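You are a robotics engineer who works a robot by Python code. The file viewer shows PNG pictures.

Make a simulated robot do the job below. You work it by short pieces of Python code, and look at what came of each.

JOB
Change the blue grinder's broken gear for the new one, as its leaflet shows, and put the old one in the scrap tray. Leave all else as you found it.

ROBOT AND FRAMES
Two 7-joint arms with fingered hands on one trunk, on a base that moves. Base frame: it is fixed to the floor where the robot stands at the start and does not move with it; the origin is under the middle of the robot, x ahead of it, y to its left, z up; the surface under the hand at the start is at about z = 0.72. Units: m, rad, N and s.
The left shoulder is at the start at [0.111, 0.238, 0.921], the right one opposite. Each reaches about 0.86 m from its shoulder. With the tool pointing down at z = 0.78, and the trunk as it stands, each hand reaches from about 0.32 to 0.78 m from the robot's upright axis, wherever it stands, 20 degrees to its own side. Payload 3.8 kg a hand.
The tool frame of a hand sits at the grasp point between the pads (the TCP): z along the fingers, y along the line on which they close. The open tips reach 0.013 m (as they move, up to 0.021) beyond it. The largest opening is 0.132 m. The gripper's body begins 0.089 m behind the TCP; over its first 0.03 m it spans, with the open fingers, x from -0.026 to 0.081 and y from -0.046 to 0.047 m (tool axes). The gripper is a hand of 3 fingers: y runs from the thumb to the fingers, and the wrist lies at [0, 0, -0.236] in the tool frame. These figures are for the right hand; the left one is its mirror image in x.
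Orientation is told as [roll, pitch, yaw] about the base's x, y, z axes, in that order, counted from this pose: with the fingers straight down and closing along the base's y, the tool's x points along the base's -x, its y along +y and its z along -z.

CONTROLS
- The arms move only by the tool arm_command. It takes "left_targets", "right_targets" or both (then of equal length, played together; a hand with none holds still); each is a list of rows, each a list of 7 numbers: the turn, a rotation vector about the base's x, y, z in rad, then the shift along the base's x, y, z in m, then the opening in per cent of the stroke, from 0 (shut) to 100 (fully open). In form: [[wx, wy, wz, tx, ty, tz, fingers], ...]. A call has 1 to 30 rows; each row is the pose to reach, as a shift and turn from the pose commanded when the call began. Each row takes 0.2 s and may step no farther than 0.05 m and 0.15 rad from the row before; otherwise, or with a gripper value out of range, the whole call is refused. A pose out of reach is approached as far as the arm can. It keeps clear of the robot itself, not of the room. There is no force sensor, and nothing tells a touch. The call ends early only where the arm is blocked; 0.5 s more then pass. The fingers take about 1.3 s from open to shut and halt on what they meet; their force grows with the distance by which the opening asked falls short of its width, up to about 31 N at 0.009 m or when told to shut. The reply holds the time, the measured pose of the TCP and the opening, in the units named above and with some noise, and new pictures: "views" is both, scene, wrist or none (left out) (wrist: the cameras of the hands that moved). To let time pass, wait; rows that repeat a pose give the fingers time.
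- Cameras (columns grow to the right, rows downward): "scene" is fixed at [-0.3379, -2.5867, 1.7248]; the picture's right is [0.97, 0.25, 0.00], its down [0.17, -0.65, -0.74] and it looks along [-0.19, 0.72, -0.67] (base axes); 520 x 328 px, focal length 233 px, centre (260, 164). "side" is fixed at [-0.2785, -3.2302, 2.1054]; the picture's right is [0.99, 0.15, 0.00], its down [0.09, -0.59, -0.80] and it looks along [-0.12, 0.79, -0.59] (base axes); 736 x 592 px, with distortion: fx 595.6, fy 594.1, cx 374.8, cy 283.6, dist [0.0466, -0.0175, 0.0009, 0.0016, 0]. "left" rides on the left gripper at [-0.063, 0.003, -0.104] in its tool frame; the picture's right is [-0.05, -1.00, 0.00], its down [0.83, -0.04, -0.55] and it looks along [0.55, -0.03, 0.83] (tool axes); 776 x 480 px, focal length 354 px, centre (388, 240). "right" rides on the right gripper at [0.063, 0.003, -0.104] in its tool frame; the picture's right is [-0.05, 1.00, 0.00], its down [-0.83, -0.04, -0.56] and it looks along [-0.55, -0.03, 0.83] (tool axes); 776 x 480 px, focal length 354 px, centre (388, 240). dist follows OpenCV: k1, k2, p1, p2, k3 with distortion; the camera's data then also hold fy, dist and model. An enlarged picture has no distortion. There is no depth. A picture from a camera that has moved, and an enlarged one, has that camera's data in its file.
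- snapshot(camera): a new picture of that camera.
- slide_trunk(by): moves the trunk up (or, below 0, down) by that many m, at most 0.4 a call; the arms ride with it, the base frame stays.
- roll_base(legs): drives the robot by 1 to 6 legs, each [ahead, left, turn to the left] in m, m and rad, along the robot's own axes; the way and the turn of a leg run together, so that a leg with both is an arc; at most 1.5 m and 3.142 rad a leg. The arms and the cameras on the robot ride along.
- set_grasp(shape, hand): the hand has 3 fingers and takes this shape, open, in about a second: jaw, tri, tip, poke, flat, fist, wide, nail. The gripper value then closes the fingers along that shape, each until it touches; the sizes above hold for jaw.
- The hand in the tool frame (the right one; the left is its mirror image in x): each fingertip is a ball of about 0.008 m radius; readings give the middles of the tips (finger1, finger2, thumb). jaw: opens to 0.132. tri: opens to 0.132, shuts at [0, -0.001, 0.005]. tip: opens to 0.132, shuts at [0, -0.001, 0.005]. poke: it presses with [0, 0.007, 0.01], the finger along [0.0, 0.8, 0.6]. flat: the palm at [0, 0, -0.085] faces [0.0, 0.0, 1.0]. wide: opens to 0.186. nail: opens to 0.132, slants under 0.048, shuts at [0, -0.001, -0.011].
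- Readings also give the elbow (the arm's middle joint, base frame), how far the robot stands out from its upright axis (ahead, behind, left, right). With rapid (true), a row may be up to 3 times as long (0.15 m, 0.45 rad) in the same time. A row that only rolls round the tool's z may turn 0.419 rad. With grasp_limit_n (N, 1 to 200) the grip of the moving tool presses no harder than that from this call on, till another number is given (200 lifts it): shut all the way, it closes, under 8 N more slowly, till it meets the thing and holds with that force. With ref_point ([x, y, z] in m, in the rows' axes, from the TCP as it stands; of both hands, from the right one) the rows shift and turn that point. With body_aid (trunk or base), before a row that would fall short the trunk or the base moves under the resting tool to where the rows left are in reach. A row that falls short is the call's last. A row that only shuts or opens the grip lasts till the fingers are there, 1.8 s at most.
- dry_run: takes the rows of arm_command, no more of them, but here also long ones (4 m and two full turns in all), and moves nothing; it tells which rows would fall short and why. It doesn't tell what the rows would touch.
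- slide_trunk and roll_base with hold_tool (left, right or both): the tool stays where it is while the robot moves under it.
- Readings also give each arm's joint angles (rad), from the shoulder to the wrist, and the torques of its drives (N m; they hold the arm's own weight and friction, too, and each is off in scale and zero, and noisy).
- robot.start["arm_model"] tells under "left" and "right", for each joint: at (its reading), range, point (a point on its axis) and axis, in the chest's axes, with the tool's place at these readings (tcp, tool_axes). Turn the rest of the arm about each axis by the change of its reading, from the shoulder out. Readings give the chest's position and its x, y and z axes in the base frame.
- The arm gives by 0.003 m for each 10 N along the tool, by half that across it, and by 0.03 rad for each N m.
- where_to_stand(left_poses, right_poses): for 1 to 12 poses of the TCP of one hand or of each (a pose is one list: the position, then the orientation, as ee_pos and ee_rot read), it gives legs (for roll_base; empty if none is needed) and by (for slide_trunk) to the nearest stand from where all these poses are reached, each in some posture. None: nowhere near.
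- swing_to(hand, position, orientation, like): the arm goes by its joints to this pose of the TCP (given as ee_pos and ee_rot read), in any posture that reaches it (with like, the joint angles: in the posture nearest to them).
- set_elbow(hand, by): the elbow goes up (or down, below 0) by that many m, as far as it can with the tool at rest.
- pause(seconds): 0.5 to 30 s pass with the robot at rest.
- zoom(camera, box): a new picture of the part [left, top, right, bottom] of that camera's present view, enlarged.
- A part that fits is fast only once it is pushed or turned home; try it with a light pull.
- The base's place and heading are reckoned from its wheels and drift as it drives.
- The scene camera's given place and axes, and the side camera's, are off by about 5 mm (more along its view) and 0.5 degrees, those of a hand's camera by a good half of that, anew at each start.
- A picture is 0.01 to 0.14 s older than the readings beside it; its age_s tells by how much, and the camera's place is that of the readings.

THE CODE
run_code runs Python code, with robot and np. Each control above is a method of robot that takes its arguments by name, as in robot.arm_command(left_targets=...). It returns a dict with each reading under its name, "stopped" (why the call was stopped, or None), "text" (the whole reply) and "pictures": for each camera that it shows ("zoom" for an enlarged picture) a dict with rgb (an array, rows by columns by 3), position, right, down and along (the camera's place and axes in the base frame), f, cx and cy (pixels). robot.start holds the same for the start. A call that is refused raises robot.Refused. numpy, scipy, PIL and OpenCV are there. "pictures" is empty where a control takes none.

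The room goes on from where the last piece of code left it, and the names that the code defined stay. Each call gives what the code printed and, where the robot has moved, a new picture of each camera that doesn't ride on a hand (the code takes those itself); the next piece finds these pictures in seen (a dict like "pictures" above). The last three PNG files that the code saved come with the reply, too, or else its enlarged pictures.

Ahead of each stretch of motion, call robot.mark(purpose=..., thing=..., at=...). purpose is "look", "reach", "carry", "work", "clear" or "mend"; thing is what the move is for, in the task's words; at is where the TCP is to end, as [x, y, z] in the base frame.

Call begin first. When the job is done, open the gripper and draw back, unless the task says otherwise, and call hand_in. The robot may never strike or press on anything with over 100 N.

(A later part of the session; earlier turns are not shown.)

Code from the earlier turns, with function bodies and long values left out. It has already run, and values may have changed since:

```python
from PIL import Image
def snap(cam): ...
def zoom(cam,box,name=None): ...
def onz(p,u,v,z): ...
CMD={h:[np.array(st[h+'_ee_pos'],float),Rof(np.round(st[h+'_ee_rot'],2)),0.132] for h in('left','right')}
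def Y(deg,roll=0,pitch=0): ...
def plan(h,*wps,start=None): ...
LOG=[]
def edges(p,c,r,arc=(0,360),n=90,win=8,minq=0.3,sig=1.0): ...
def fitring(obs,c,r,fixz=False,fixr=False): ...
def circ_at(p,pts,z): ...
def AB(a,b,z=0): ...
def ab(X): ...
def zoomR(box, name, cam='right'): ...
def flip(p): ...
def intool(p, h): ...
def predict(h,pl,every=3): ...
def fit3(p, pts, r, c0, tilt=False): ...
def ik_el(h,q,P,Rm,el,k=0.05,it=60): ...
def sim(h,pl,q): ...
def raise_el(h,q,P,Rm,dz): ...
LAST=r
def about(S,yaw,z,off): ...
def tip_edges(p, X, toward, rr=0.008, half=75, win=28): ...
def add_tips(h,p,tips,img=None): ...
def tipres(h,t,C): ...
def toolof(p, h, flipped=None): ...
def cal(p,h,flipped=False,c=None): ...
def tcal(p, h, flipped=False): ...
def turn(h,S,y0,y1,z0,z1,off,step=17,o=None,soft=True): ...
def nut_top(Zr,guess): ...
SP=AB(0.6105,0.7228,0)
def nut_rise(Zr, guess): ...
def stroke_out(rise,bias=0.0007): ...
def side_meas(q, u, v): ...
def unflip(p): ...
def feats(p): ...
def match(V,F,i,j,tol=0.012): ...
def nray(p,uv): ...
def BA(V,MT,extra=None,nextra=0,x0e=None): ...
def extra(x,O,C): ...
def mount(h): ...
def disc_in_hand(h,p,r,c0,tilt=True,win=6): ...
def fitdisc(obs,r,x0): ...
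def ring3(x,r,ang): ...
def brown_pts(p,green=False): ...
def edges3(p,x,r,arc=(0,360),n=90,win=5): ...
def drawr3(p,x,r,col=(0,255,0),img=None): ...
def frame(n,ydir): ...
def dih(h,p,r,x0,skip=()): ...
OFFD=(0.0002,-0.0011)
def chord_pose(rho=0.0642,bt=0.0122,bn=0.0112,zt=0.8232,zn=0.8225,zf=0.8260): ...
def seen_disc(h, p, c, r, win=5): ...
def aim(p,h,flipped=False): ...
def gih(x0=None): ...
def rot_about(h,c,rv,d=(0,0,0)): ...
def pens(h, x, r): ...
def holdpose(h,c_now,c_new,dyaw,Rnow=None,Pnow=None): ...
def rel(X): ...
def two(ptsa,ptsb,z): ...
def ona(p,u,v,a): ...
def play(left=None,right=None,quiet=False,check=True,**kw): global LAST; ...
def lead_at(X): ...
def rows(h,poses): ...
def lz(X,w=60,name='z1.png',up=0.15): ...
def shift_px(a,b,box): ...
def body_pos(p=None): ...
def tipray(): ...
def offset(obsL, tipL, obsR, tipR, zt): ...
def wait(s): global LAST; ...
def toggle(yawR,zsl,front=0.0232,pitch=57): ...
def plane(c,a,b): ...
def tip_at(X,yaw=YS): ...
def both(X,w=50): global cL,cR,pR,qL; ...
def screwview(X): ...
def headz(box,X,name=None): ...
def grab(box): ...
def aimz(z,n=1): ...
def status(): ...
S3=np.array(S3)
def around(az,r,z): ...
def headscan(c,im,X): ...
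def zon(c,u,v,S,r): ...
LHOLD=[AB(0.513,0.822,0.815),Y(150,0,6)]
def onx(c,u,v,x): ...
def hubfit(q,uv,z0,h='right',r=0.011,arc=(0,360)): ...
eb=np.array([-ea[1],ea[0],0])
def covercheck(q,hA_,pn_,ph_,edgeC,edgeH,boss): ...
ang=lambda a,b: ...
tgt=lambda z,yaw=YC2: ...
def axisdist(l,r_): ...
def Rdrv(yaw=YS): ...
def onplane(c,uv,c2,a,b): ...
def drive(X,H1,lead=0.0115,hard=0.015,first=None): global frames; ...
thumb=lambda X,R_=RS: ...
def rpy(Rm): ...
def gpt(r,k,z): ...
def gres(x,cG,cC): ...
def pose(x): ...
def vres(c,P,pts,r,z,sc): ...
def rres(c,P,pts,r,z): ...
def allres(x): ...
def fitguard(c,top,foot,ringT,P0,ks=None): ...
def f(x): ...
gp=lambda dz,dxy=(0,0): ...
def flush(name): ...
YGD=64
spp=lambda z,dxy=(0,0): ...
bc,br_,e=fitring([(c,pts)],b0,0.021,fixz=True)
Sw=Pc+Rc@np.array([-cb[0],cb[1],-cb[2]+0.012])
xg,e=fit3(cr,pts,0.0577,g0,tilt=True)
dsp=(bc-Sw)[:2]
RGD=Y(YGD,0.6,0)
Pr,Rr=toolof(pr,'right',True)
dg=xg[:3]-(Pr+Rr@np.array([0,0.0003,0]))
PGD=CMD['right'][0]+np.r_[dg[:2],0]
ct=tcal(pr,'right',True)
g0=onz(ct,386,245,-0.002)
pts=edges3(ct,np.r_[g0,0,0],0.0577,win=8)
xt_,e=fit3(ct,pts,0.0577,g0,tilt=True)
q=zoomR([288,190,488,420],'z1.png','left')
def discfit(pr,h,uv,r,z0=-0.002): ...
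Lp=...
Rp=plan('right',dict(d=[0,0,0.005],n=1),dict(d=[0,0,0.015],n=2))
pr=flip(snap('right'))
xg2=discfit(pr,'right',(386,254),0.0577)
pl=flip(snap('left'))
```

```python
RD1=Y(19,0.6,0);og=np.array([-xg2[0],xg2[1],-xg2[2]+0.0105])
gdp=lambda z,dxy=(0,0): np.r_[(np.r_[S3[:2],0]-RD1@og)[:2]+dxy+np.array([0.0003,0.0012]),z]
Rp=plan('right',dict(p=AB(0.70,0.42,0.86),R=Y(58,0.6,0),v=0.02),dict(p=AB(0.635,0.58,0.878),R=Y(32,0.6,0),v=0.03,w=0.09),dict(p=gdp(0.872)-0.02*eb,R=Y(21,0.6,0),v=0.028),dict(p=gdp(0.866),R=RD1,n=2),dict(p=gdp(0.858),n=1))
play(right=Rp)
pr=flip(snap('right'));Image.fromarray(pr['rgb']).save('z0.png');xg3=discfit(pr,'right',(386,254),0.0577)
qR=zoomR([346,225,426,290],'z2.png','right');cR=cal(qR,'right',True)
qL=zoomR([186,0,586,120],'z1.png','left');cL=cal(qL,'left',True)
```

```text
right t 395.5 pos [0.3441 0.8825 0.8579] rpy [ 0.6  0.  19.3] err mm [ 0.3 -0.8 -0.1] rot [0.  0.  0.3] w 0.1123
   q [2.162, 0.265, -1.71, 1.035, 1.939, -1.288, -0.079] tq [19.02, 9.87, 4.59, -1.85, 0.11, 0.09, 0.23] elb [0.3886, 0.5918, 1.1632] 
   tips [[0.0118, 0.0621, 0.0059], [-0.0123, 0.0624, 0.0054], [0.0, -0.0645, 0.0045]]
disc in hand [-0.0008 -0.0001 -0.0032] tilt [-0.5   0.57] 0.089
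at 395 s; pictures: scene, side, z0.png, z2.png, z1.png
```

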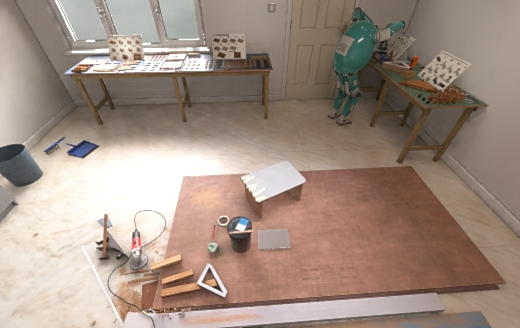

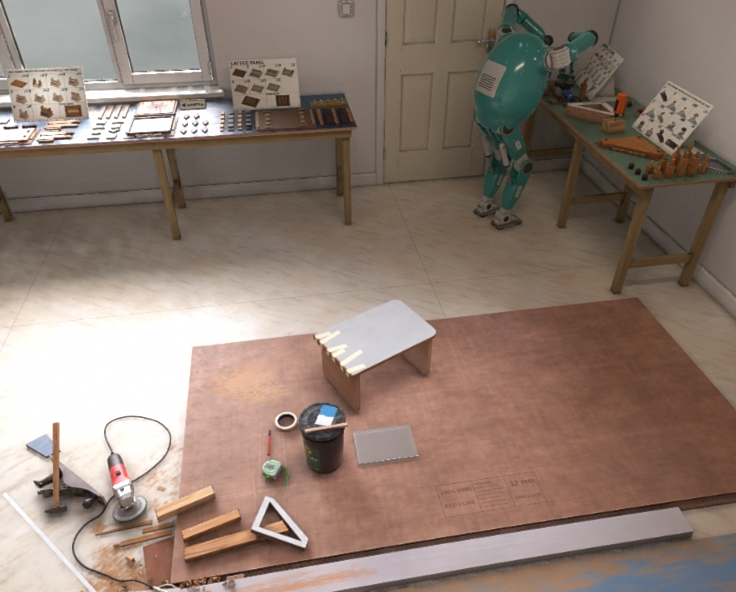

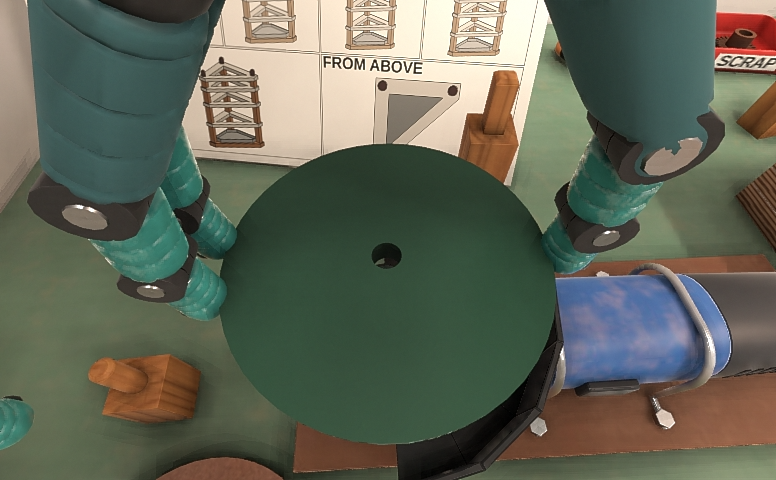

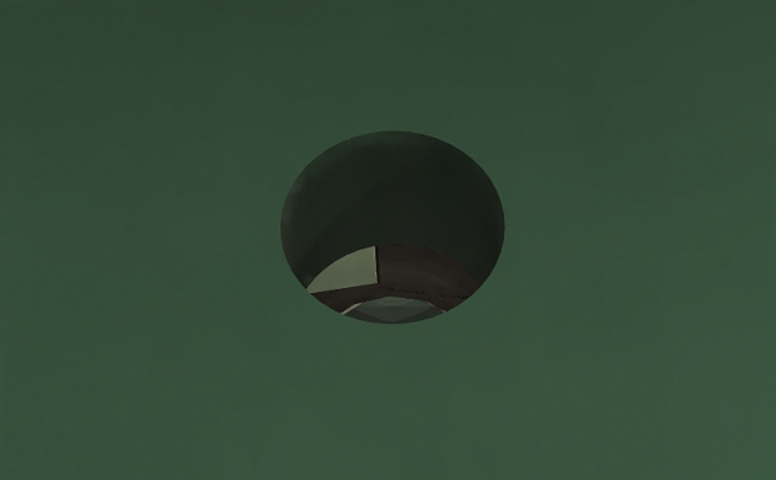

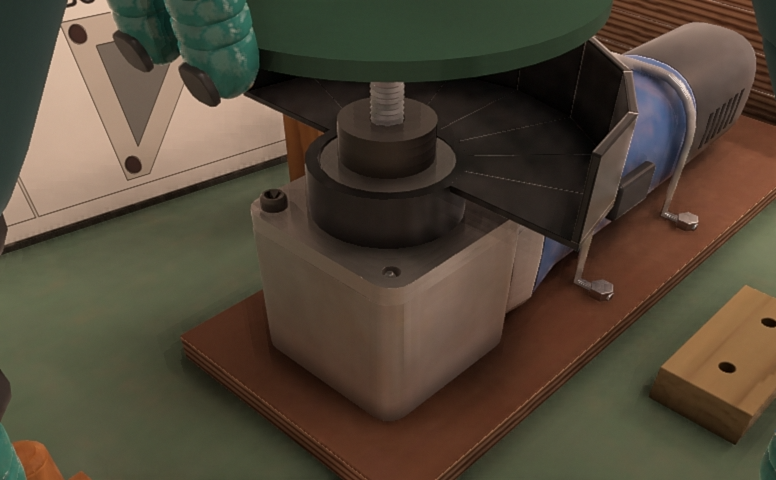

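```python
Pc,Rc=toolof(qR,'right',True)
ct=tcal(qR,'right',True);pts=edges(ct,onz(ct,392.5,226,-0.0032),0.0055);ch,rh,e=fitring([(ct,pts)],onz(ct,392.5,226,-0.0032),0.0055,fixz=True);print(np.round(ch,4),rh,e)
Hw=Pc+Rc@np.array([-ch[0],ch[1],0.0032+0.0105]);print('hole bottom',rel(Hw))
P3=np.array([onz(cR,u,v,0.840) for u,v in[(343,315),(362,303),(395,297),(425,302),(445,314)]]);print([rel(p_) for p_ in P3])
cc,rr=circ_at(cR,[(343,315),(362,303),(395,297),(425,302),(445,314)],0.840);print(rel(cc),rr)
# reference: radius of the flat on the tip, from the picture taken when the guard went on
St=P3[2]-0.0040*np.r_[np.array(cR['along'])[:2]/np.linalg.norm(np.array(cR['along'])[:2]),0];print(rel(St),np.round((St-Hw)*1000,1))
```

```text
[-0.0006 -0.     -0.0032] 0.00537793470910165 0.01667449594441265
hole bottom [  1.6  -0.4 843.5]
[array([  4.7,   2.2, 840. ]), array([  5.3,   1.1, 840. ]), array([  5.6,  -0.6, 840. ]), array([  5.2,  -2.2, 840. ]), array([  4.4,  -3.2, 840. ])]
[  1.7  -0.4 840. ] 0.0039211796293845465
[  1.6  -0.5 840. ] [ 0.  -0.1 -3.5]
at 395 s; pictures: none, as the robot has not moved
```

```python
play(right=plan('right',dict(z=0.8432,n=4)))
pr=flip(snap('right'));xg3=discfit(pr,'right',(386,254),0.0577)
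qR=zoomR([346,225,426,290],'z2.png','right')
```

```text
right t 396.5 pos [0.3433 0.882  0.8434] rpy [ 0.6 -0.1 19.3] err mm [-0.5 -1.3  0.2] rot [ 0.1 -0.1  0.3] w 0.1123
   q [2.138, 0.255, -1.716, 1.03, 1.923, -1.272, -0.075] tq [18.96, 9.73, 3.61, -1.88, -0.37, 0.28, 0.22] elb [0.3933, 0.5932, 1.1552] 
   tips [[0.0118, 0.0621, 0.0059], [-0.0123, 0.0624, 0.0054], [0.0, -0.0645, 0.0045]]
disc in hand [-0.001  -0.0002 -0.0032] tilt [-0.01  0.59] 0.072
at 397 s; pictures: scene, side, z2.png
```

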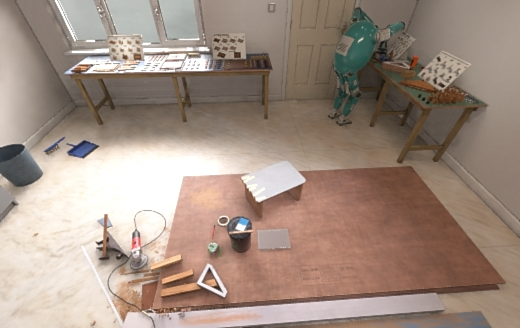

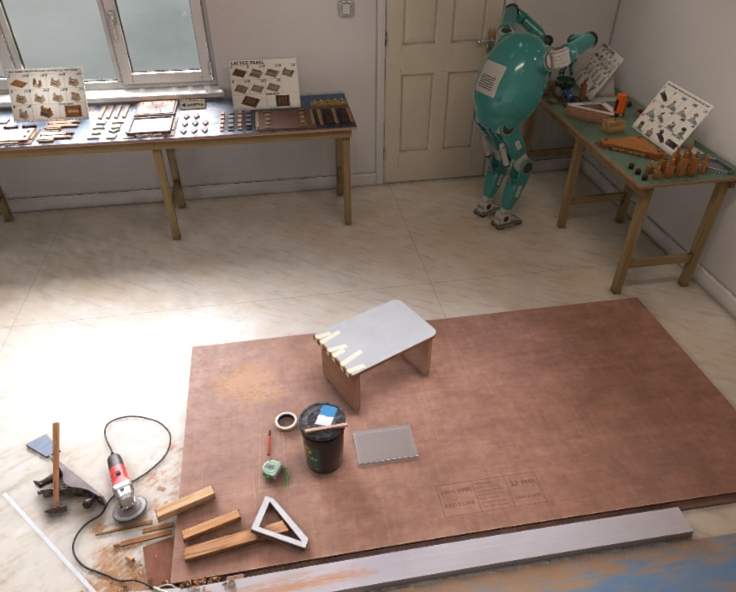

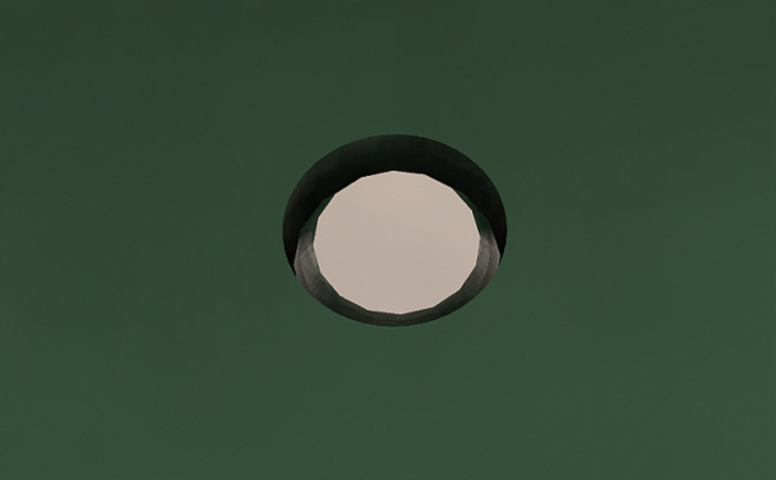

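```python
robot.mark(purpose='clear',thing='green disc on the spindle',at=list(CMD['right'][0]))
play(right=plan('right',dict(o=0.128,n=1),dict(n=2)),quiet=True)
pr=flip(snap('right'));Image.fromarray(pr['rgb']).save('z2.png')
x_=discfit(pr,'right',(387,272),0.0577,z0=-0.017);print('top z',LAST['right_ee_pos'][2]+x_[2])
pl=flip(snap('left'));cl=cal(pl,'left',True);Image.fromarray(pl['rgb']).save('z1.png')
g0=onz(cl,419,370,0.7333);xb=np.r_[g0,0,0]
for w in(8,4): pts=edges3(cl,xb,0.0626,win=w);xb,e=fit3(cl,pts,0.0626,xb[:3],tilt=True)
print('brown',np.round(ab(xb[:3]),4),np.degrees(xb[3:]),e,'hole',np.round(ab(g0),4),OFFD)
```

```text
disc in hand [-0.002  -0.0004 -0.016 ] tilt [0.13 0.58] 0.056
top z 0.8270640878723851
brown [0.4974 0.8178 0.7324] [0.0128 0.2255] 0.0773322819803135 hole [0.497  0.8172 0.7333] (0.0002, -0.0011)
at 398 s; pictures: scene, side, z2.png, z1.png
```

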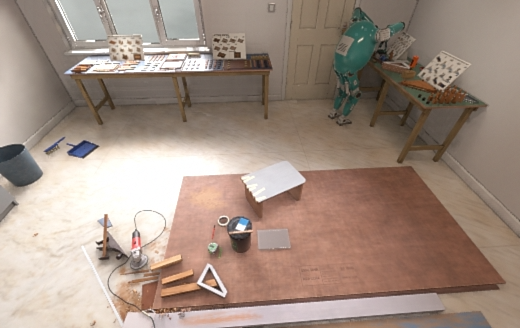

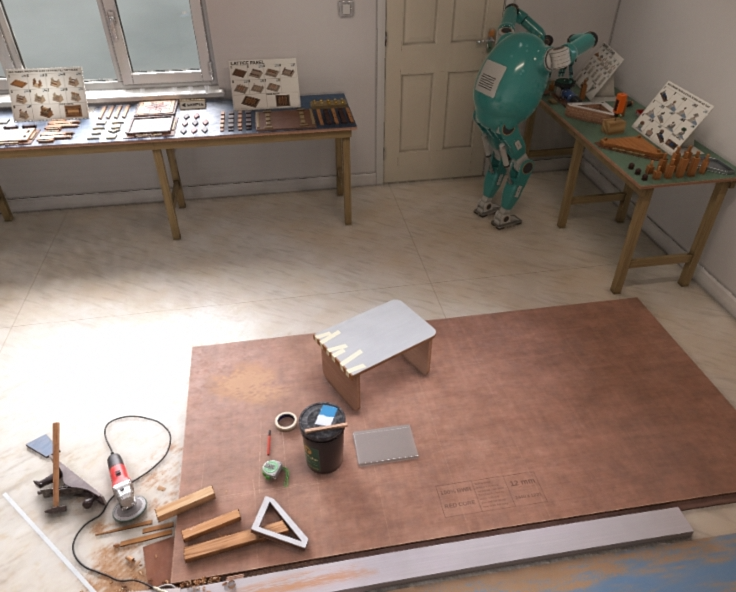

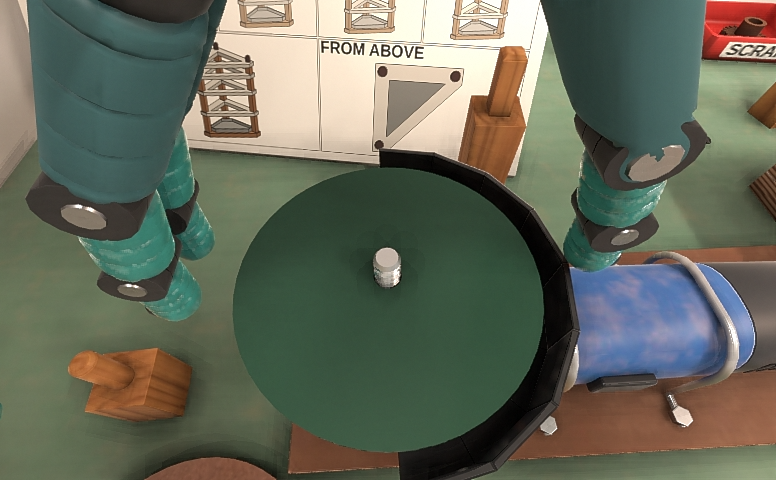

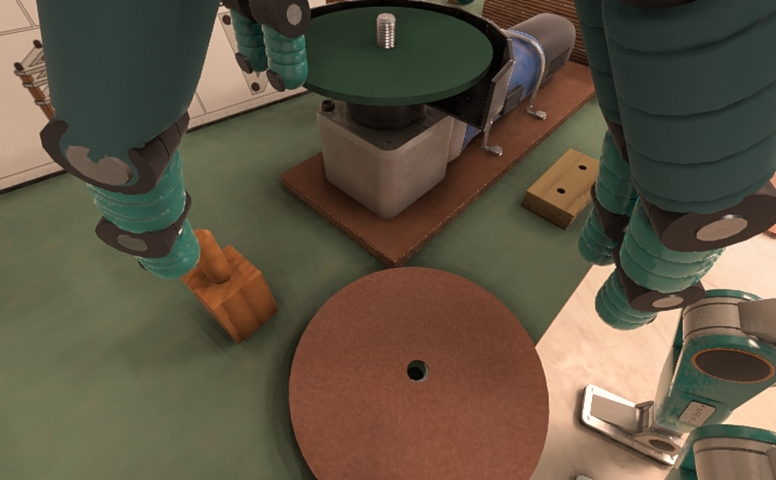

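```python
ROBS=[AB(0.60,0.49,0.90),Y(109,0,-20)]
RBD=Y(180,0.55,0);PBD=np.r_[xb[:2],0.7372]
Rp=plan('right',dict(d=[0,0,0.03],n=2),dict(p=AB(0.608,0.62,0.895),R=Y(55,0,-7),w=0.135),dict(p=ROBS[0],R=ROBS[1],o=0.132,w=0.135))
Lp=plan('left',dict(p=PBD+[0,0,0.045],R=Y(176,0.5,0.5),v=0.02,w=0.11),dict(p=PBD+[0,0,0.014],R=RBD,n=3))
s=sim('left',Lp+plan('left',dict(p=PBD),start=Lp[-1]),np.array(LAST['left_joint angles']));print(np.round(s[:,1],3));assert s[:,1].max()<0.995
robot.mark(purpose='reach',thing='brown disc',at=list(PBD))
play(left=Lp,right=Rp)
pl=flip(snap('left'));Image.fromarray(pl['rgb']).save('z1.png');x_=discfit(pl,'left',(388,272),0.0626,z0=-0.018)
pr=flip(snap('right'));Image.fromarray(pr['rgb']).save('z2.png')
```

```text
[0.964 0.963 0.961 0.959 0.957 0.956 0.954 0.953 0.951]
left t 401.6 pos [0.2035 0.9341 0.752 ] rpy [   0.7    0.2 -180. ] err mm [-0.6 -1.   0.8] rot [-0.2 -0.2 -0. ] w 0.1309
   q [2.07, 1.175, -2.154, 1.937, -1.527, 0.822, 1.986] tq [18.15, 2.81, 6.51, -0.1, -0.02, 0.06, 0.01] elb [-0.013, 1.0025, 1.1881] 
   tips [[-0.0121, 0.0743, 0.0055], [0.0121, 0.0737, 0.0053], [0.0005, -0.0746, 0.0042]]
right t 401.6 pos [0.4068 0.6573 0.9002] rpy [ -0.2 -19.8 109.3] err mm [-1.  -1.3  0.2] rot [-0.1 -0.3  0.2] w 0.1315
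   q [2.082, 1.281, -1.667, 2.185, 1.677, -0.927, -1.485] tq [12.24, 5.87, 4.49, -0.7, -0.05, 0.26, 0.23] elb [0.5183, 0.3072, 1.2071] 
   tips [[0.0118, 0.0736, 0.0057], [-0.0122, 0.0743, 0.0056], [-0.0001, -0.075, 0.0037]]
disc in hand [-0.0005 -0.0019 -0.0188] tilt [-0.38  0.6 ] 0.054
at 402 s; pictures: scene, side, z1.png, z2.png
```

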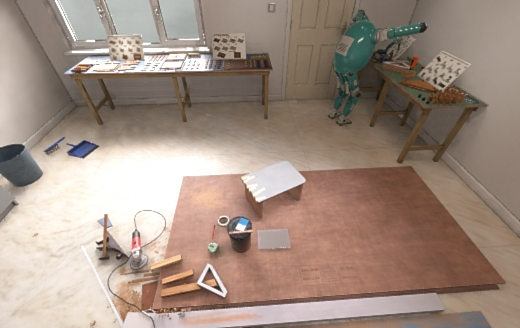

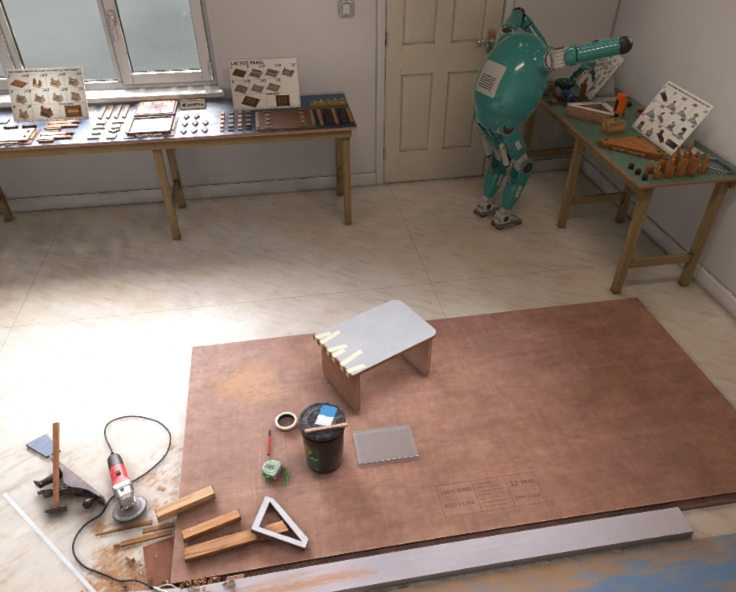

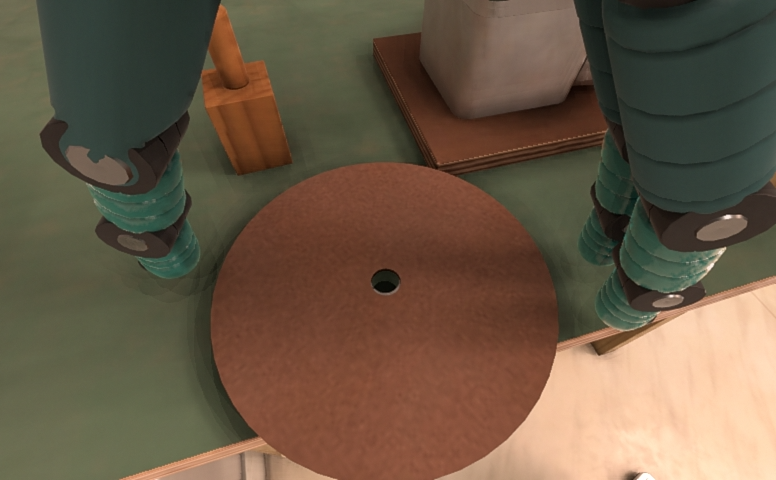

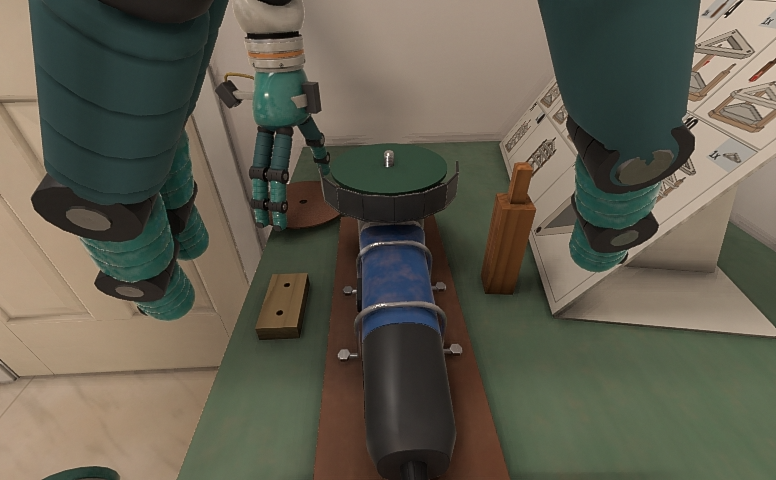

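```python
d=CMD['left'][1]@np.array([-x_[0]*0.5,x_[1]+0.0002,0]);d[2]=x_[2]+0.0036
play(left=plan('left',dict(d=d*[1,1,0.5],n=1),dict(d=d*[0,0,0.5],n=2)))
pl=flip(snap('left'));x_=discfit(pl,'left',(388,254),0.0626,z0=-0.004);Image.fromarray(pl['rgb']).save('z1.png')
```

```text
left t 402.6 pos [0.2044 0.9369 0.7359] rpy [   0.7    0.1 -179.9] err mm [ 0.1  0.1 -0.1] rot [-0.2 -0.1  0.1] w 0.1309
   q [2.032, 1.15, -2.155, 1.909, -1.548, 0.798, 1.991] tq [17.42, 2.33, 6.32, -0.11, -0.12, -0.08, 0.04] elb [-0.0018, 1.0009, 1.183] 
   tips [[-0.0121, 0.0743, 0.0055], [0.0121, 0.0737, 0.0053], [0.0005, -0.0746, 0.0042]]
disc in hand [-0.0002  0.0004 -0.0028] tilt [-0.42  0.59] 0.056
at 403 s; pictures: scene, side, z1.png
```

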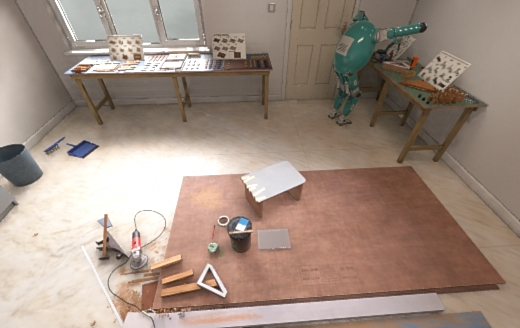

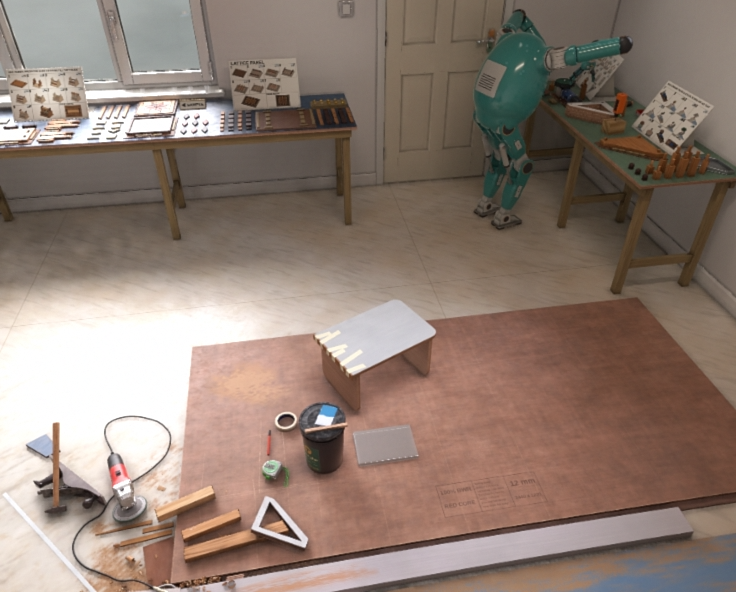

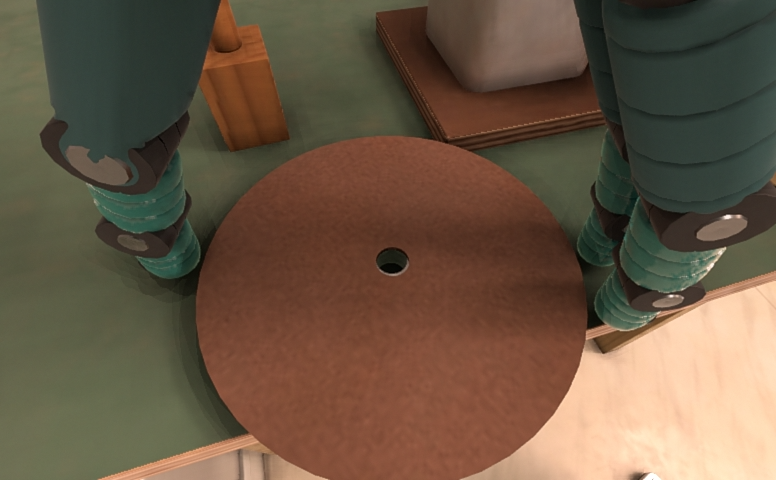

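```python
play(left=plan('left',dict(d=[0,0,0.0011],n=1)),quiet=True)
pl=flip(snap('left'));x_=discfit(pl,'left',(392,260),0.0626,z0=-0.004)
assert -0.0047<x_[2]<-0.0028
play(left=plan('left',dict(o=0.10,n=1),dict(n=2)),grasp_limit_n=5)
pl=flip(snap('left'));x_=discfit(pl,'left',(392,260),0.0626,z0=-0.004)
robot.mark(purpose='carry',thing='brown disc',at=list(np.r_[S3[:2],0.843]))
if abs(x_[3])<0.04 and abs(x_[4])<0.04:
    play(left=plan('left',dict(d=[0,0,0.004],n=1),dict(d=[0,0,0.012],n=2)))
    pl=flip(snap('left'));x_=discfit(pl,'left',(392,260),0.0626,z0=-0.004)
Image.fromarray(pl['rgb']).save('z1.png')
```

```text
disc in hand [-0.0004  0.0002 -0.0029] tilt [-0.45  0.52] 0.063
left t 404.1 pos [0.2053 0.9361 0.7373] rpy [   0.7    0.2 -179.9] err mm [ 1.  -0.7  0.2] rot [-0.2 -0.2  0.1] w 0.1193
   q [2.035, 1.152, -2.155, 1.911, -1.548, 0.799, 1.991] tq [17.45, 2.69, 6.33, -0.19, -0.02, 0.0, -0.02] elb [-0.0018, 1.0009, 1.183] 
   tips [[-0.0117, 0.0657, 0.0064], [0.012, 0.0662, 0.0059], [-0.0006, -0.0677, 0.0048]]
disc in hand [-0.0002 -0.0008 -0.0036] tilt [-0.3   0.23] 0.047
left t 405.2 pos [0.2055 0.9378 0.7536] rpy [   0.7    0.2 -180. ] err mm [1.2 1.  0.5] rot [-0.2 -0.2 -0. ] w 0.1185
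   q [2.066, 1.18, -2.142, 1.932, -1.522, 0.833, 1.974] tq [17.19, 2.09, 6.63, -0.12, -0.11, -0.04, 0.04] elb [-0.0103, 1.0051, 1.1881] 
   tips [[-0.0117, 0.0657, 0.0064], [0.012, 0.0662, 0.0059], [-0.0006, -0.0677, 0.0048]]
disc in hand [-0.0003 -0.0012 -0.0037] tilt [-0.43  0.2 ] 0.061
at 405 s; pictures: scene, side, z1.png
```

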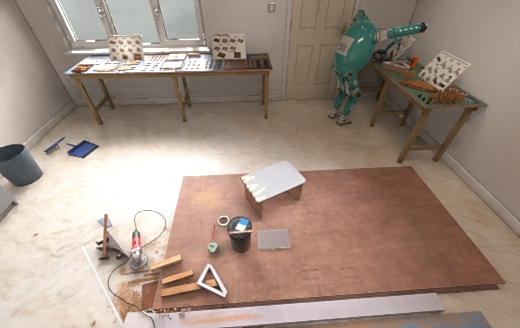

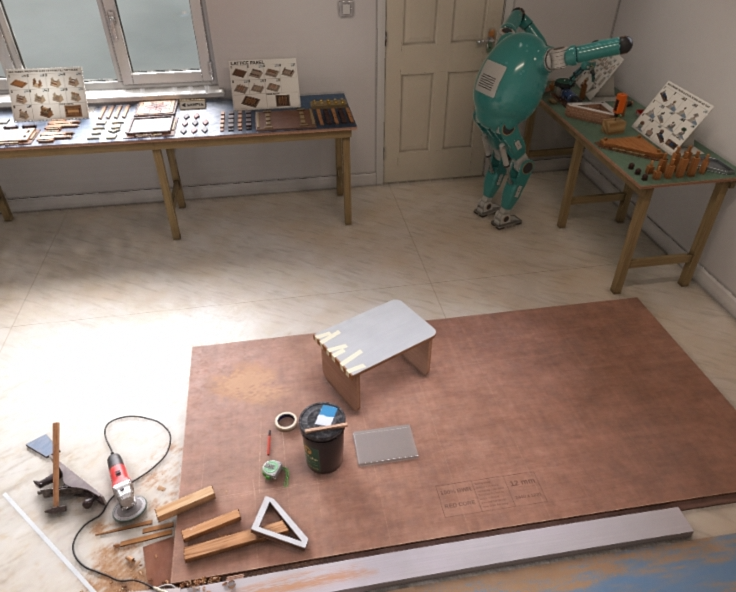

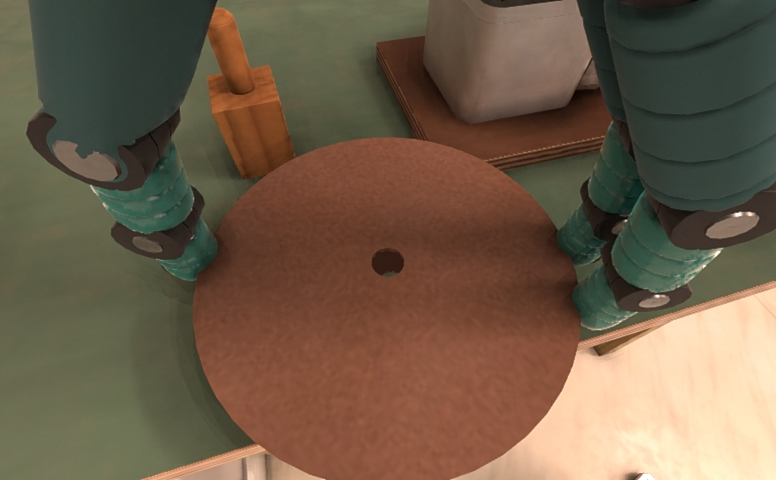

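```python
ob=np.array([-x_[0],x_[1],-x_[2]+0.0012]);RB1=Y(172,0.3,0)
bdp=lambda z,dxy=(0,0),R_=RB1: np.r_[SP[:2]+dxy,z]-R_@ob
Lp=plan('left',dict(z=0.80,v=0.018),dict(p=AB(0.505,0.812,0.848),v=0.02),dict(p=AB(0.535,0.785,0.862),R=Y(177,0.4,0),v=0.018),dict(p=bdp(0.856),R=RB1,v=0.02),dict(p=bdp(0.8465),n=2))
s=sim('left',Lp,np.array(LAST['left_joint angles']));assert s[:,1].max()<0.995
play(left=Lp)
pl=flip(snap('left'));x_=discfit(pl,'left',(388,262),0.0626,z0=-0.004)
q=zoomR([348,232,428,297],'z1.png','left');c=cal(q,'left',True)
qR=zoomR([318,120,458,200],'z2.png','right');cR=cal(qR,'right',True)
```

```text
left t 408.8 pos [0.3431 0.8805 0.8515] rpy [  0.3  -0.1 171.9] err mm [ 1.6 -0.6  0. ] rot [ 0.   0.1 -0.1] w 0.0988
   q [2.211, 0.885, -1.932, 1.632, -1.222, 1.1, 1.803] tq [21.04, 3.65, 7.02, -0.95, -0.12, -0.05, 0.02] elb [0.0821, 0.9563, 1.2125] 
   tips [[-0.0123, 0.0587, 0.0054], [0.0121, 0.0575, 0.0045], [0.0, -0.0594, 0.0049]]
disc in hand [-0.0009 -0.0028 -0.0034] tilt [-0.06 -1.04] 0.431
at 409 s; pictures: scene, side, z1.png, z2.png
```

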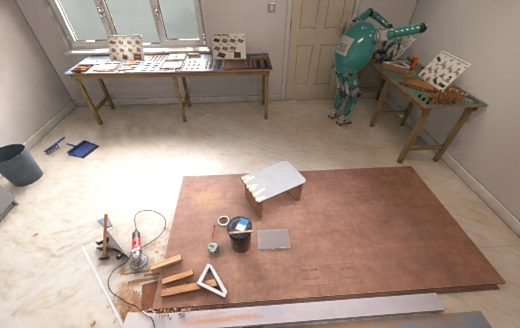

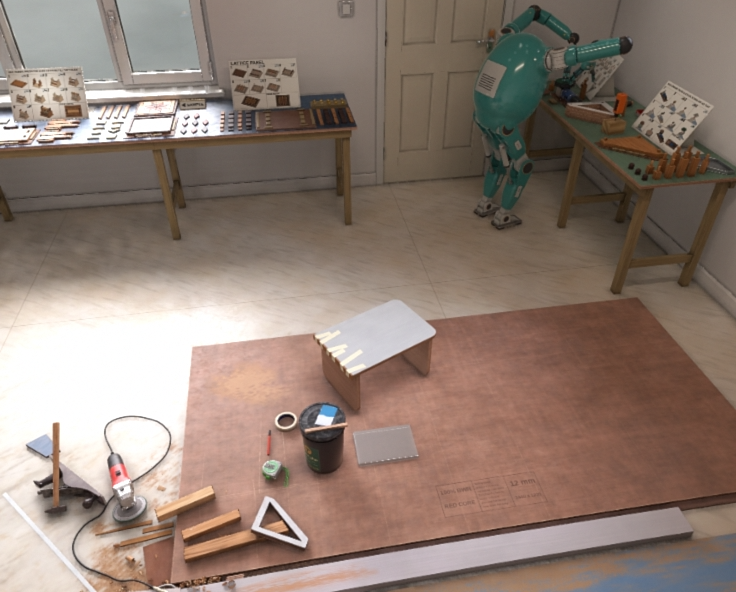

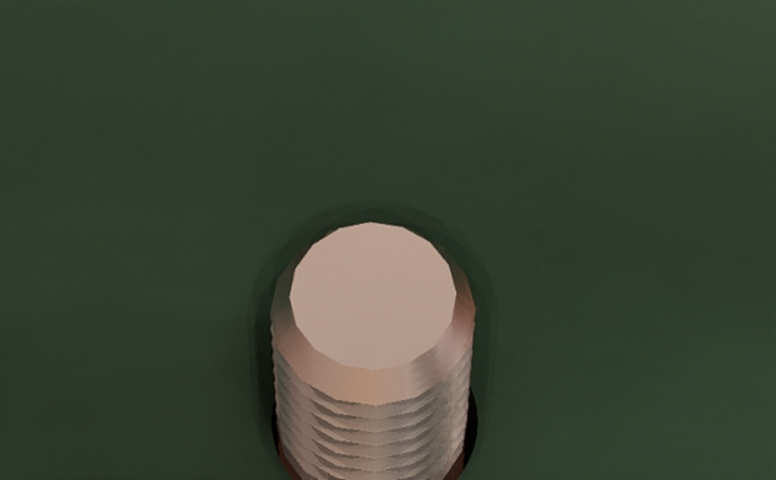

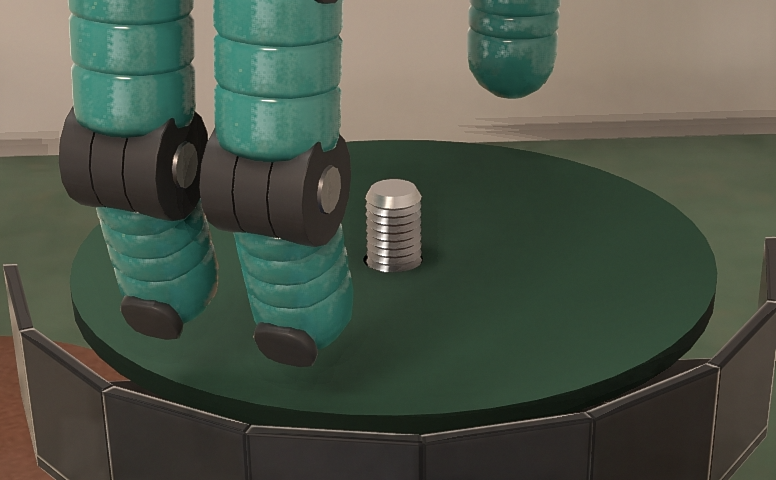

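```python
Image.fromarray(pl['rgb']).save('z0.png')
pr=flip(snap('right'));Image.fromarray(pr['rgb']).save('z1.png')
p=zoom('side',[440,40,660,250]);Image.fromarray(p['rgb']).save('z2.png')
```

```text
at 409 s; pictures: z0.png, z1.png, z2.png
```

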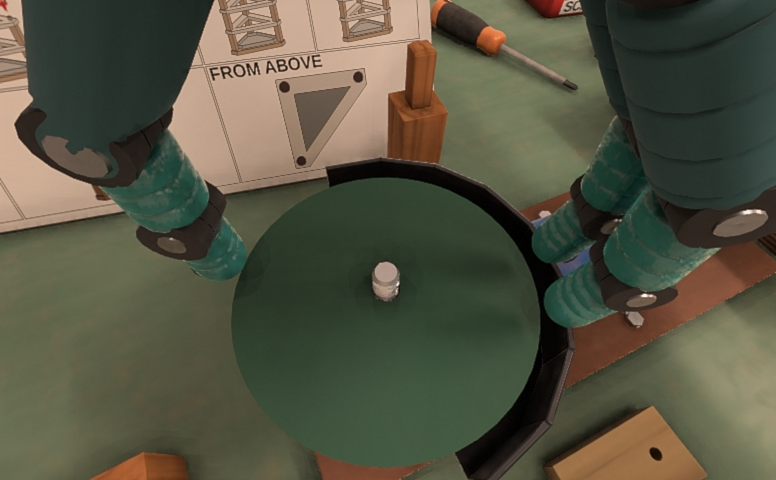

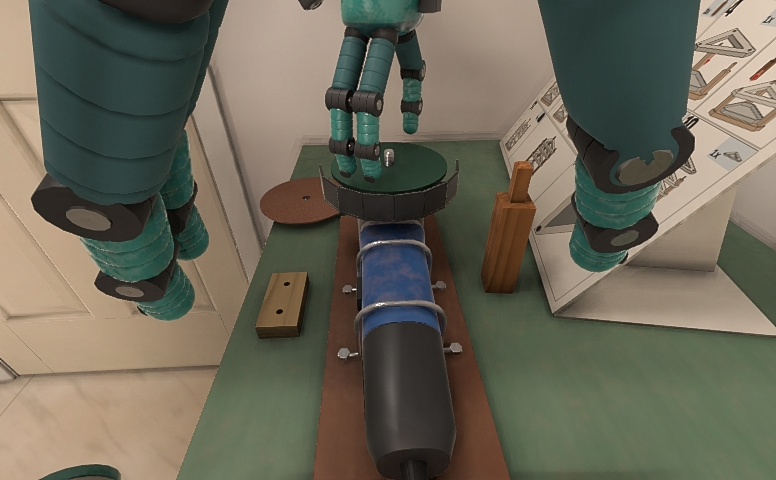

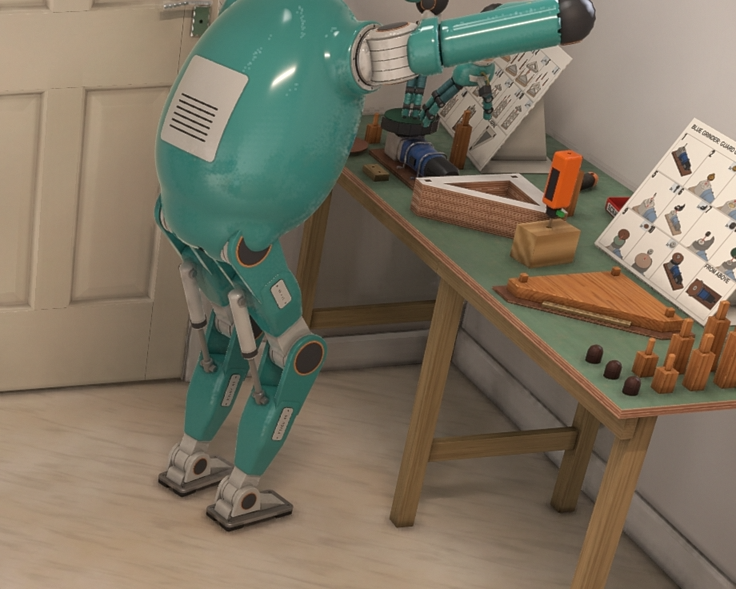

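```python
qR=zoomR([250,165,360,235],'z2.png','right');cR=cal(qR,'right',True)
for r in LOG[-12:]: print(r['time'],np.round(ab(np.array(r['left_ee_pos'])),4),r['left_width'],r['left_fingertips'])
print('--- earlier hold')
for r in LOG:
    if 0.105<r['left_width']<0.128 and r['time']<125: print(r['time'],np.round(ab(np.array(r['left_ee_pos'])),4),np.round(np.degrees(r['left_ee_rot']),1),r['left_width'],r['left_fingertips'])
```

```text
387.4 [0.6136 0.7224 0.8188] 0.0227 [[-0.012, 0.0185, 0.0051], [0.0129, 0.0176, 0.0054], [-0.0003, -0.0198, 0.0046]]
389.1 [0.6136 0.7223 0.8189] 0.0411 [[-0.0117, 0.0282, 0.0049], [0.0124, 0.0285, 0.005], [-0.0006, -0.0303, 0.0035]]
391.6 [0.5143 0.8213 0.8166] 0.1299 [[-0.0114, 0.0726, 0.0052], [0.0121, 0.0729, 0.0051], [-0.0005, -0.0741, 0.0039]]
395.5 [0.514  0.8232 0.8151] 0.1309 [[-0.0121, 0.0743, 0.0055], [0.0121, 0.0737, 0.0053], [0.0005, -0.0746, 0.0042]]
396.5 [0.5139 0.823  0.8156] 0.1309 [[-0.0121, 0.0743, 0.0055], [0.0121, 0.0737, 0.0053], [0.0005, -0.0746, 0.0042]]
398.1 [0.5139 0.823  0.8155] 0.1309 [[-0.0121, 0.0743, 0.0055], [0.0121, 0.0737, 0.0053], [0.0005, -0.0746, 0.0042]]
401.6 [0.4965 0.817  0.752 ] 0.1309 [[-0.0121, 0.0743, 0.0055], [0.0121, 0.0737, 0.0053], [0.0005, -0.0746, 0.0042]]
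402.6 [0.4983 0.8193 0.7359] 0.1309 [[-0.0121, 0.0743, 0.0055], [0.0121, 0.0737, 0.0053], [0.0005, -0.0746, 0.0042]]
402.9 [0.4988 0.8184 0.737 ] 0.1309 [[-0.0121, 0.0743, 0.0055], [0.0121, 0.0737, 0.0053], [0.0005, -0.0746, 0.0042]]
404.1 [0.4989 0.8183 0.7373] 0.1193 [[-0.0117, 0.0657, 0.0064], [0.012, 0.0662, 0.0059], [-0.0006, -0.0677, 0.0048]]
405.2 [0.4996 0.8198 0.7536] 0.1185 [[-0.0117, 0.0657, 0.0064], [0.012, 0.0662, 0.0059], [-0.0006, -0.0677, 0.0048]]
408.8 [0.6111 0.7208 0.8515] 0.0988 [[-0.0123, 0.0587, 0.0054], [0.0121, 0.0575, 0.0045], [0.0, -0.0594, 0.0049]]
--- earlier hold
99.8 [0.6123 0.74   0.8314] [  0.   -0.1 104. ] 0.1152 [[-0.0123, 0.0611, 0.0059], [0.0123, 0.0666, 0.0045], [0.0001, -0.0666, 0.0048]]
101.3 [0.612  0.741  0.8499] [  0.1  -0.1 104. ] 0.1106 [[-0.012, 0.0578, 0.007], [0.0121, 0.0638, 0.0054], [0.0007, -0.0639, 0.0044]]
102.3 [0.6124 0.7451 0.8545] [  0.1  -0.1 104. ] 0.1094 [[-0.0118, 0.0572, 0.0072], [0.0121, 0.0638, 0.0054], [0.0007, -0.0639, 0.0044]]
108.2 [0.6142 0.7179 0.8446] [  2.8 -12.4 126.1] 0.1192 [[-0.0123, 0.0662, 0.0067], [0.0124, 0.0659, 0.0066], [-0.0003, -0.0684, 0.0048]]
109.2 [0.6147 0.7186 0.8525] [  2.8 -12.4 126.1] 0.1189 [[-0.0123, 0.0662, 0.0067], [0.0124, 0.0659, 0.0066], [-0.0003, -0.0684, 0.0048]]
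112.5 [0.4974 0.8167 0.7653] [   0.    -0.3 -180. ] 0.1191 [[-0.0123, 0.0662, 0.0067], [0.0124, 0.0659, 0.0066], [-0.0003, -0.0684, 0.0048]]
113.7 [0.4972 0.8168 0.7379] [  -0.2    0.1 -180. ] 0.1191 [[-0.0123, 0.0662, 0.0067], [0.0124, 0.0659, 0.0066], [-0.0003, -0.0684, 0.0048]]
at 409 s; pictures: z2.png
```

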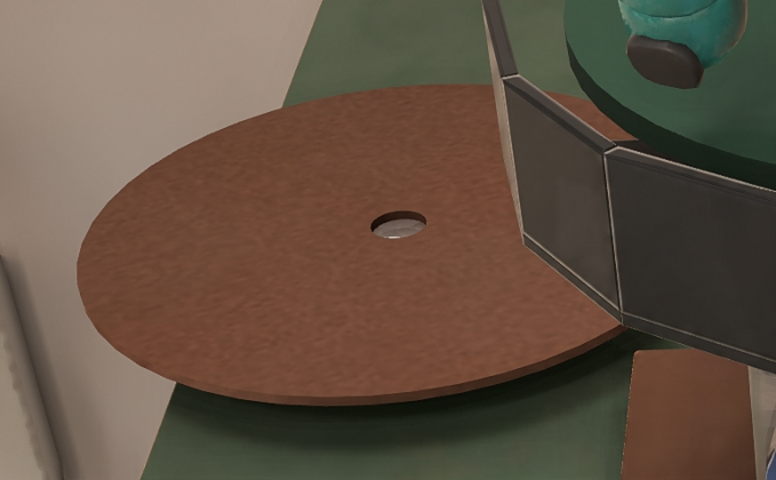

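```python
g0=onz(cR,398.5,224,0.7333);print(np.round(ab(g0),4))
RBD=Y(180,0.8,0);PBD=np.r_[g0[:2],0.738]
Lp=plan('left',dict(p=AB(0.56,0.765,0.862),R=Y(176,0.5,0),o=0.12,v=0.025),dict(p=PBD+[0.004,0,0.095],R=RBD,o=0.132,v=0.028),dict(p=PBD+[0,0,0.016],v=0.022))
robot.mark(purpose='mend',thing='brown disc that slipped back onto the nut',at=list(PBD))
play(left=Lp)
pl=flip(snap('left'));Image.fromarray(pl['rgb']).save('z1.png');x_=discfit(pl,'left',(388,282),0.0626,z0=-0.020)
```

```text
[0.5006 0.8257 0.7333]
left t 411.4 pos [0.205  0.9436 0.7529] rpy [  0.7  -0.2 179.8] err mm [ 0.5 -0.1 -1.1] rot [ 0.1  0.2 -0.2] w 0.1307
   q [2.056, 1.185, -2.129, 1.906, -1.499, 0.848, 1.932] tq [18.12, 2.79, 6.68, 0.06, -0.12, 0.08, 0.05] elb [-0.0113, 1.0031, 1.1845] 
   tips [[-0.0119, 0.0737, 0.0046], [0.0115, 0.0744, 0.0046], [0.0, -0.0753, 0.0037]]
disc in hand [-0.0007 -0.0002 -0.0199] tilt [0.1  0.69] 0.042
at 411 s; pictures: scene, side, z1.png
```

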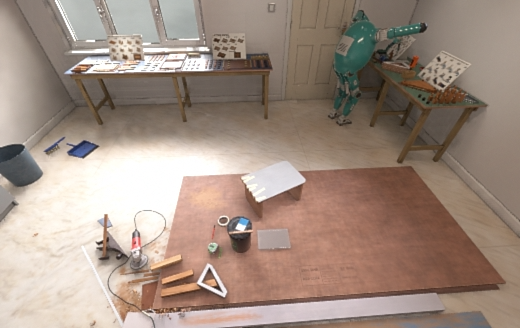

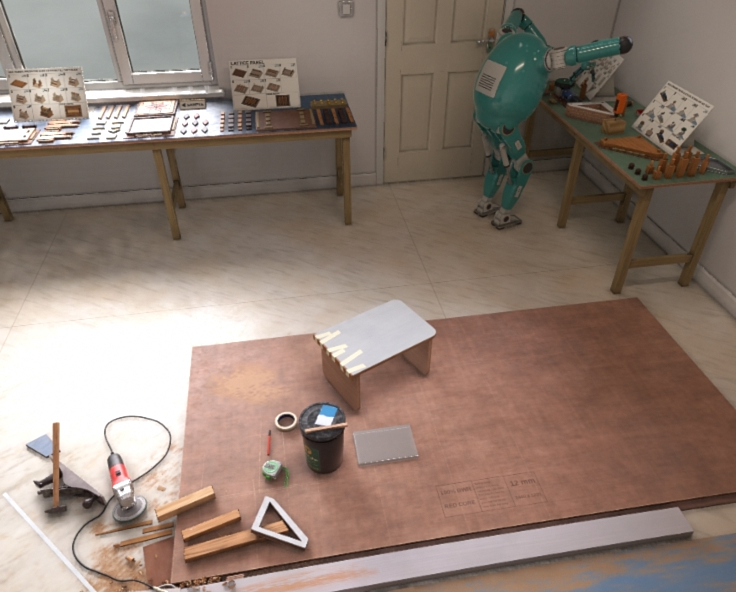

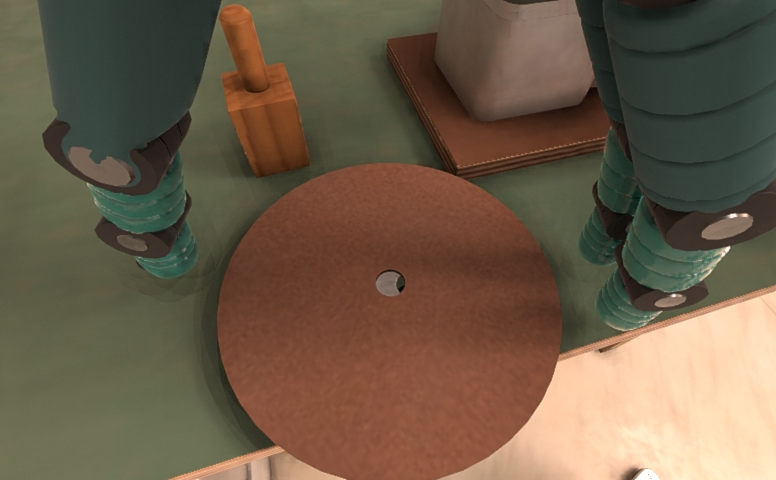

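```python
play(left=plan('left',dict(d=[0,0,x_[2]+0.0042],n=3)),quiet=True)
pl=flip(snap('left'));x_=discfit(pl,'left',(390,262),0.0626,z0=-0.004)
if abs(x_[2]+0.004)>0.0007:
    play(left=plan('left',dict(d=[0,0,(x_[2]+0.004)*1.2],n=1)),quiet=True)
    pl=flip(snap('left'));x_=discfit(pl,'left',(390,262),0.0626,z0=-0.004)
assert -0.0048<x_[2]<-0.003
play(left=plan('left',dict(o=0.1155,n=1),dict(n=2)),grasp_limit_n=5)
pl=flip(snap('left'));x_=discfit(pl,'left',(390,262),0.0626,z0=-0.004)
robot.mark(purpose='carry',thing='brown disc',at=list(np.r_[S3[:2],0.843]))
if abs(x_[3])<0.04 and abs(x_[4])<0.04:
    play(left=plan('left',dict(d=[0,0,0.016],n=4,ease=True)))
    pl=flip(snap('left'));x_=discfit(pl,'left',(390,262),0.0626,z0=-0.004)
Image.fromarray(pl['rgb']).save('z1.png')
```

```text
disc in hand [-0.0009  0.0003 -0.0054] tilt [0.01 0.63] 0.058
disc in hand [-0.0009  0.0003 -0.0032] tilt [-0.05  0.7 ] 0.055
left t 414.0 pos [0.2054 0.9431 0.7356] rpy [  0.7  -0.2 179.8] err mm [ 0.9 -0.6 -1. ] rot [ 0.1  0.2 -0.2] w 0.1183
   q [2.018, 1.162, -2.131, 1.883, -1.525, 0.82, 1.946] tq [17.33, 2.68, 6.36, -0.4, -0.06, 0.0, -0.03] elb [-0.0066, 1.0053, 1.1736] 
   tips [[-0.0115, 0.0659, 0.0054], [0.0116, 0.0658, 0.0059], [0.0004, -0.0681, 0.005]]
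disc in hand [-0.0008 -0.0008 -0.0032] tilt [0.21 0.49] 0.051
left t 415.1 pos [0.2043 0.9436 0.7526] rpy [  0.7  -0.1 179.8] err mm [-0.2 -0.1 -0. ] rot [ 0.1  0.1 -0.2] w 0.1177
   q [2.049, 1.189, -2.121, 1.909, -1.508, 0.852, 1.937] tq [17.72, 2.43, 6.83, -0.13, 0.13, 0.06, -0.03] elb [-0.0168, 1.0022, 1.1832] 
   tips [[-0.0115, 0.0659, 0.0054], [0.0116, 0.0658, 0.0059], [0.0004, -0.0681, 0.005]]
disc in hand [-0.0008 -0.0009 -0.0034] tilt [-1.18  0.23] 0.072
at 415 s; pictures: scene, side, z1.png
```

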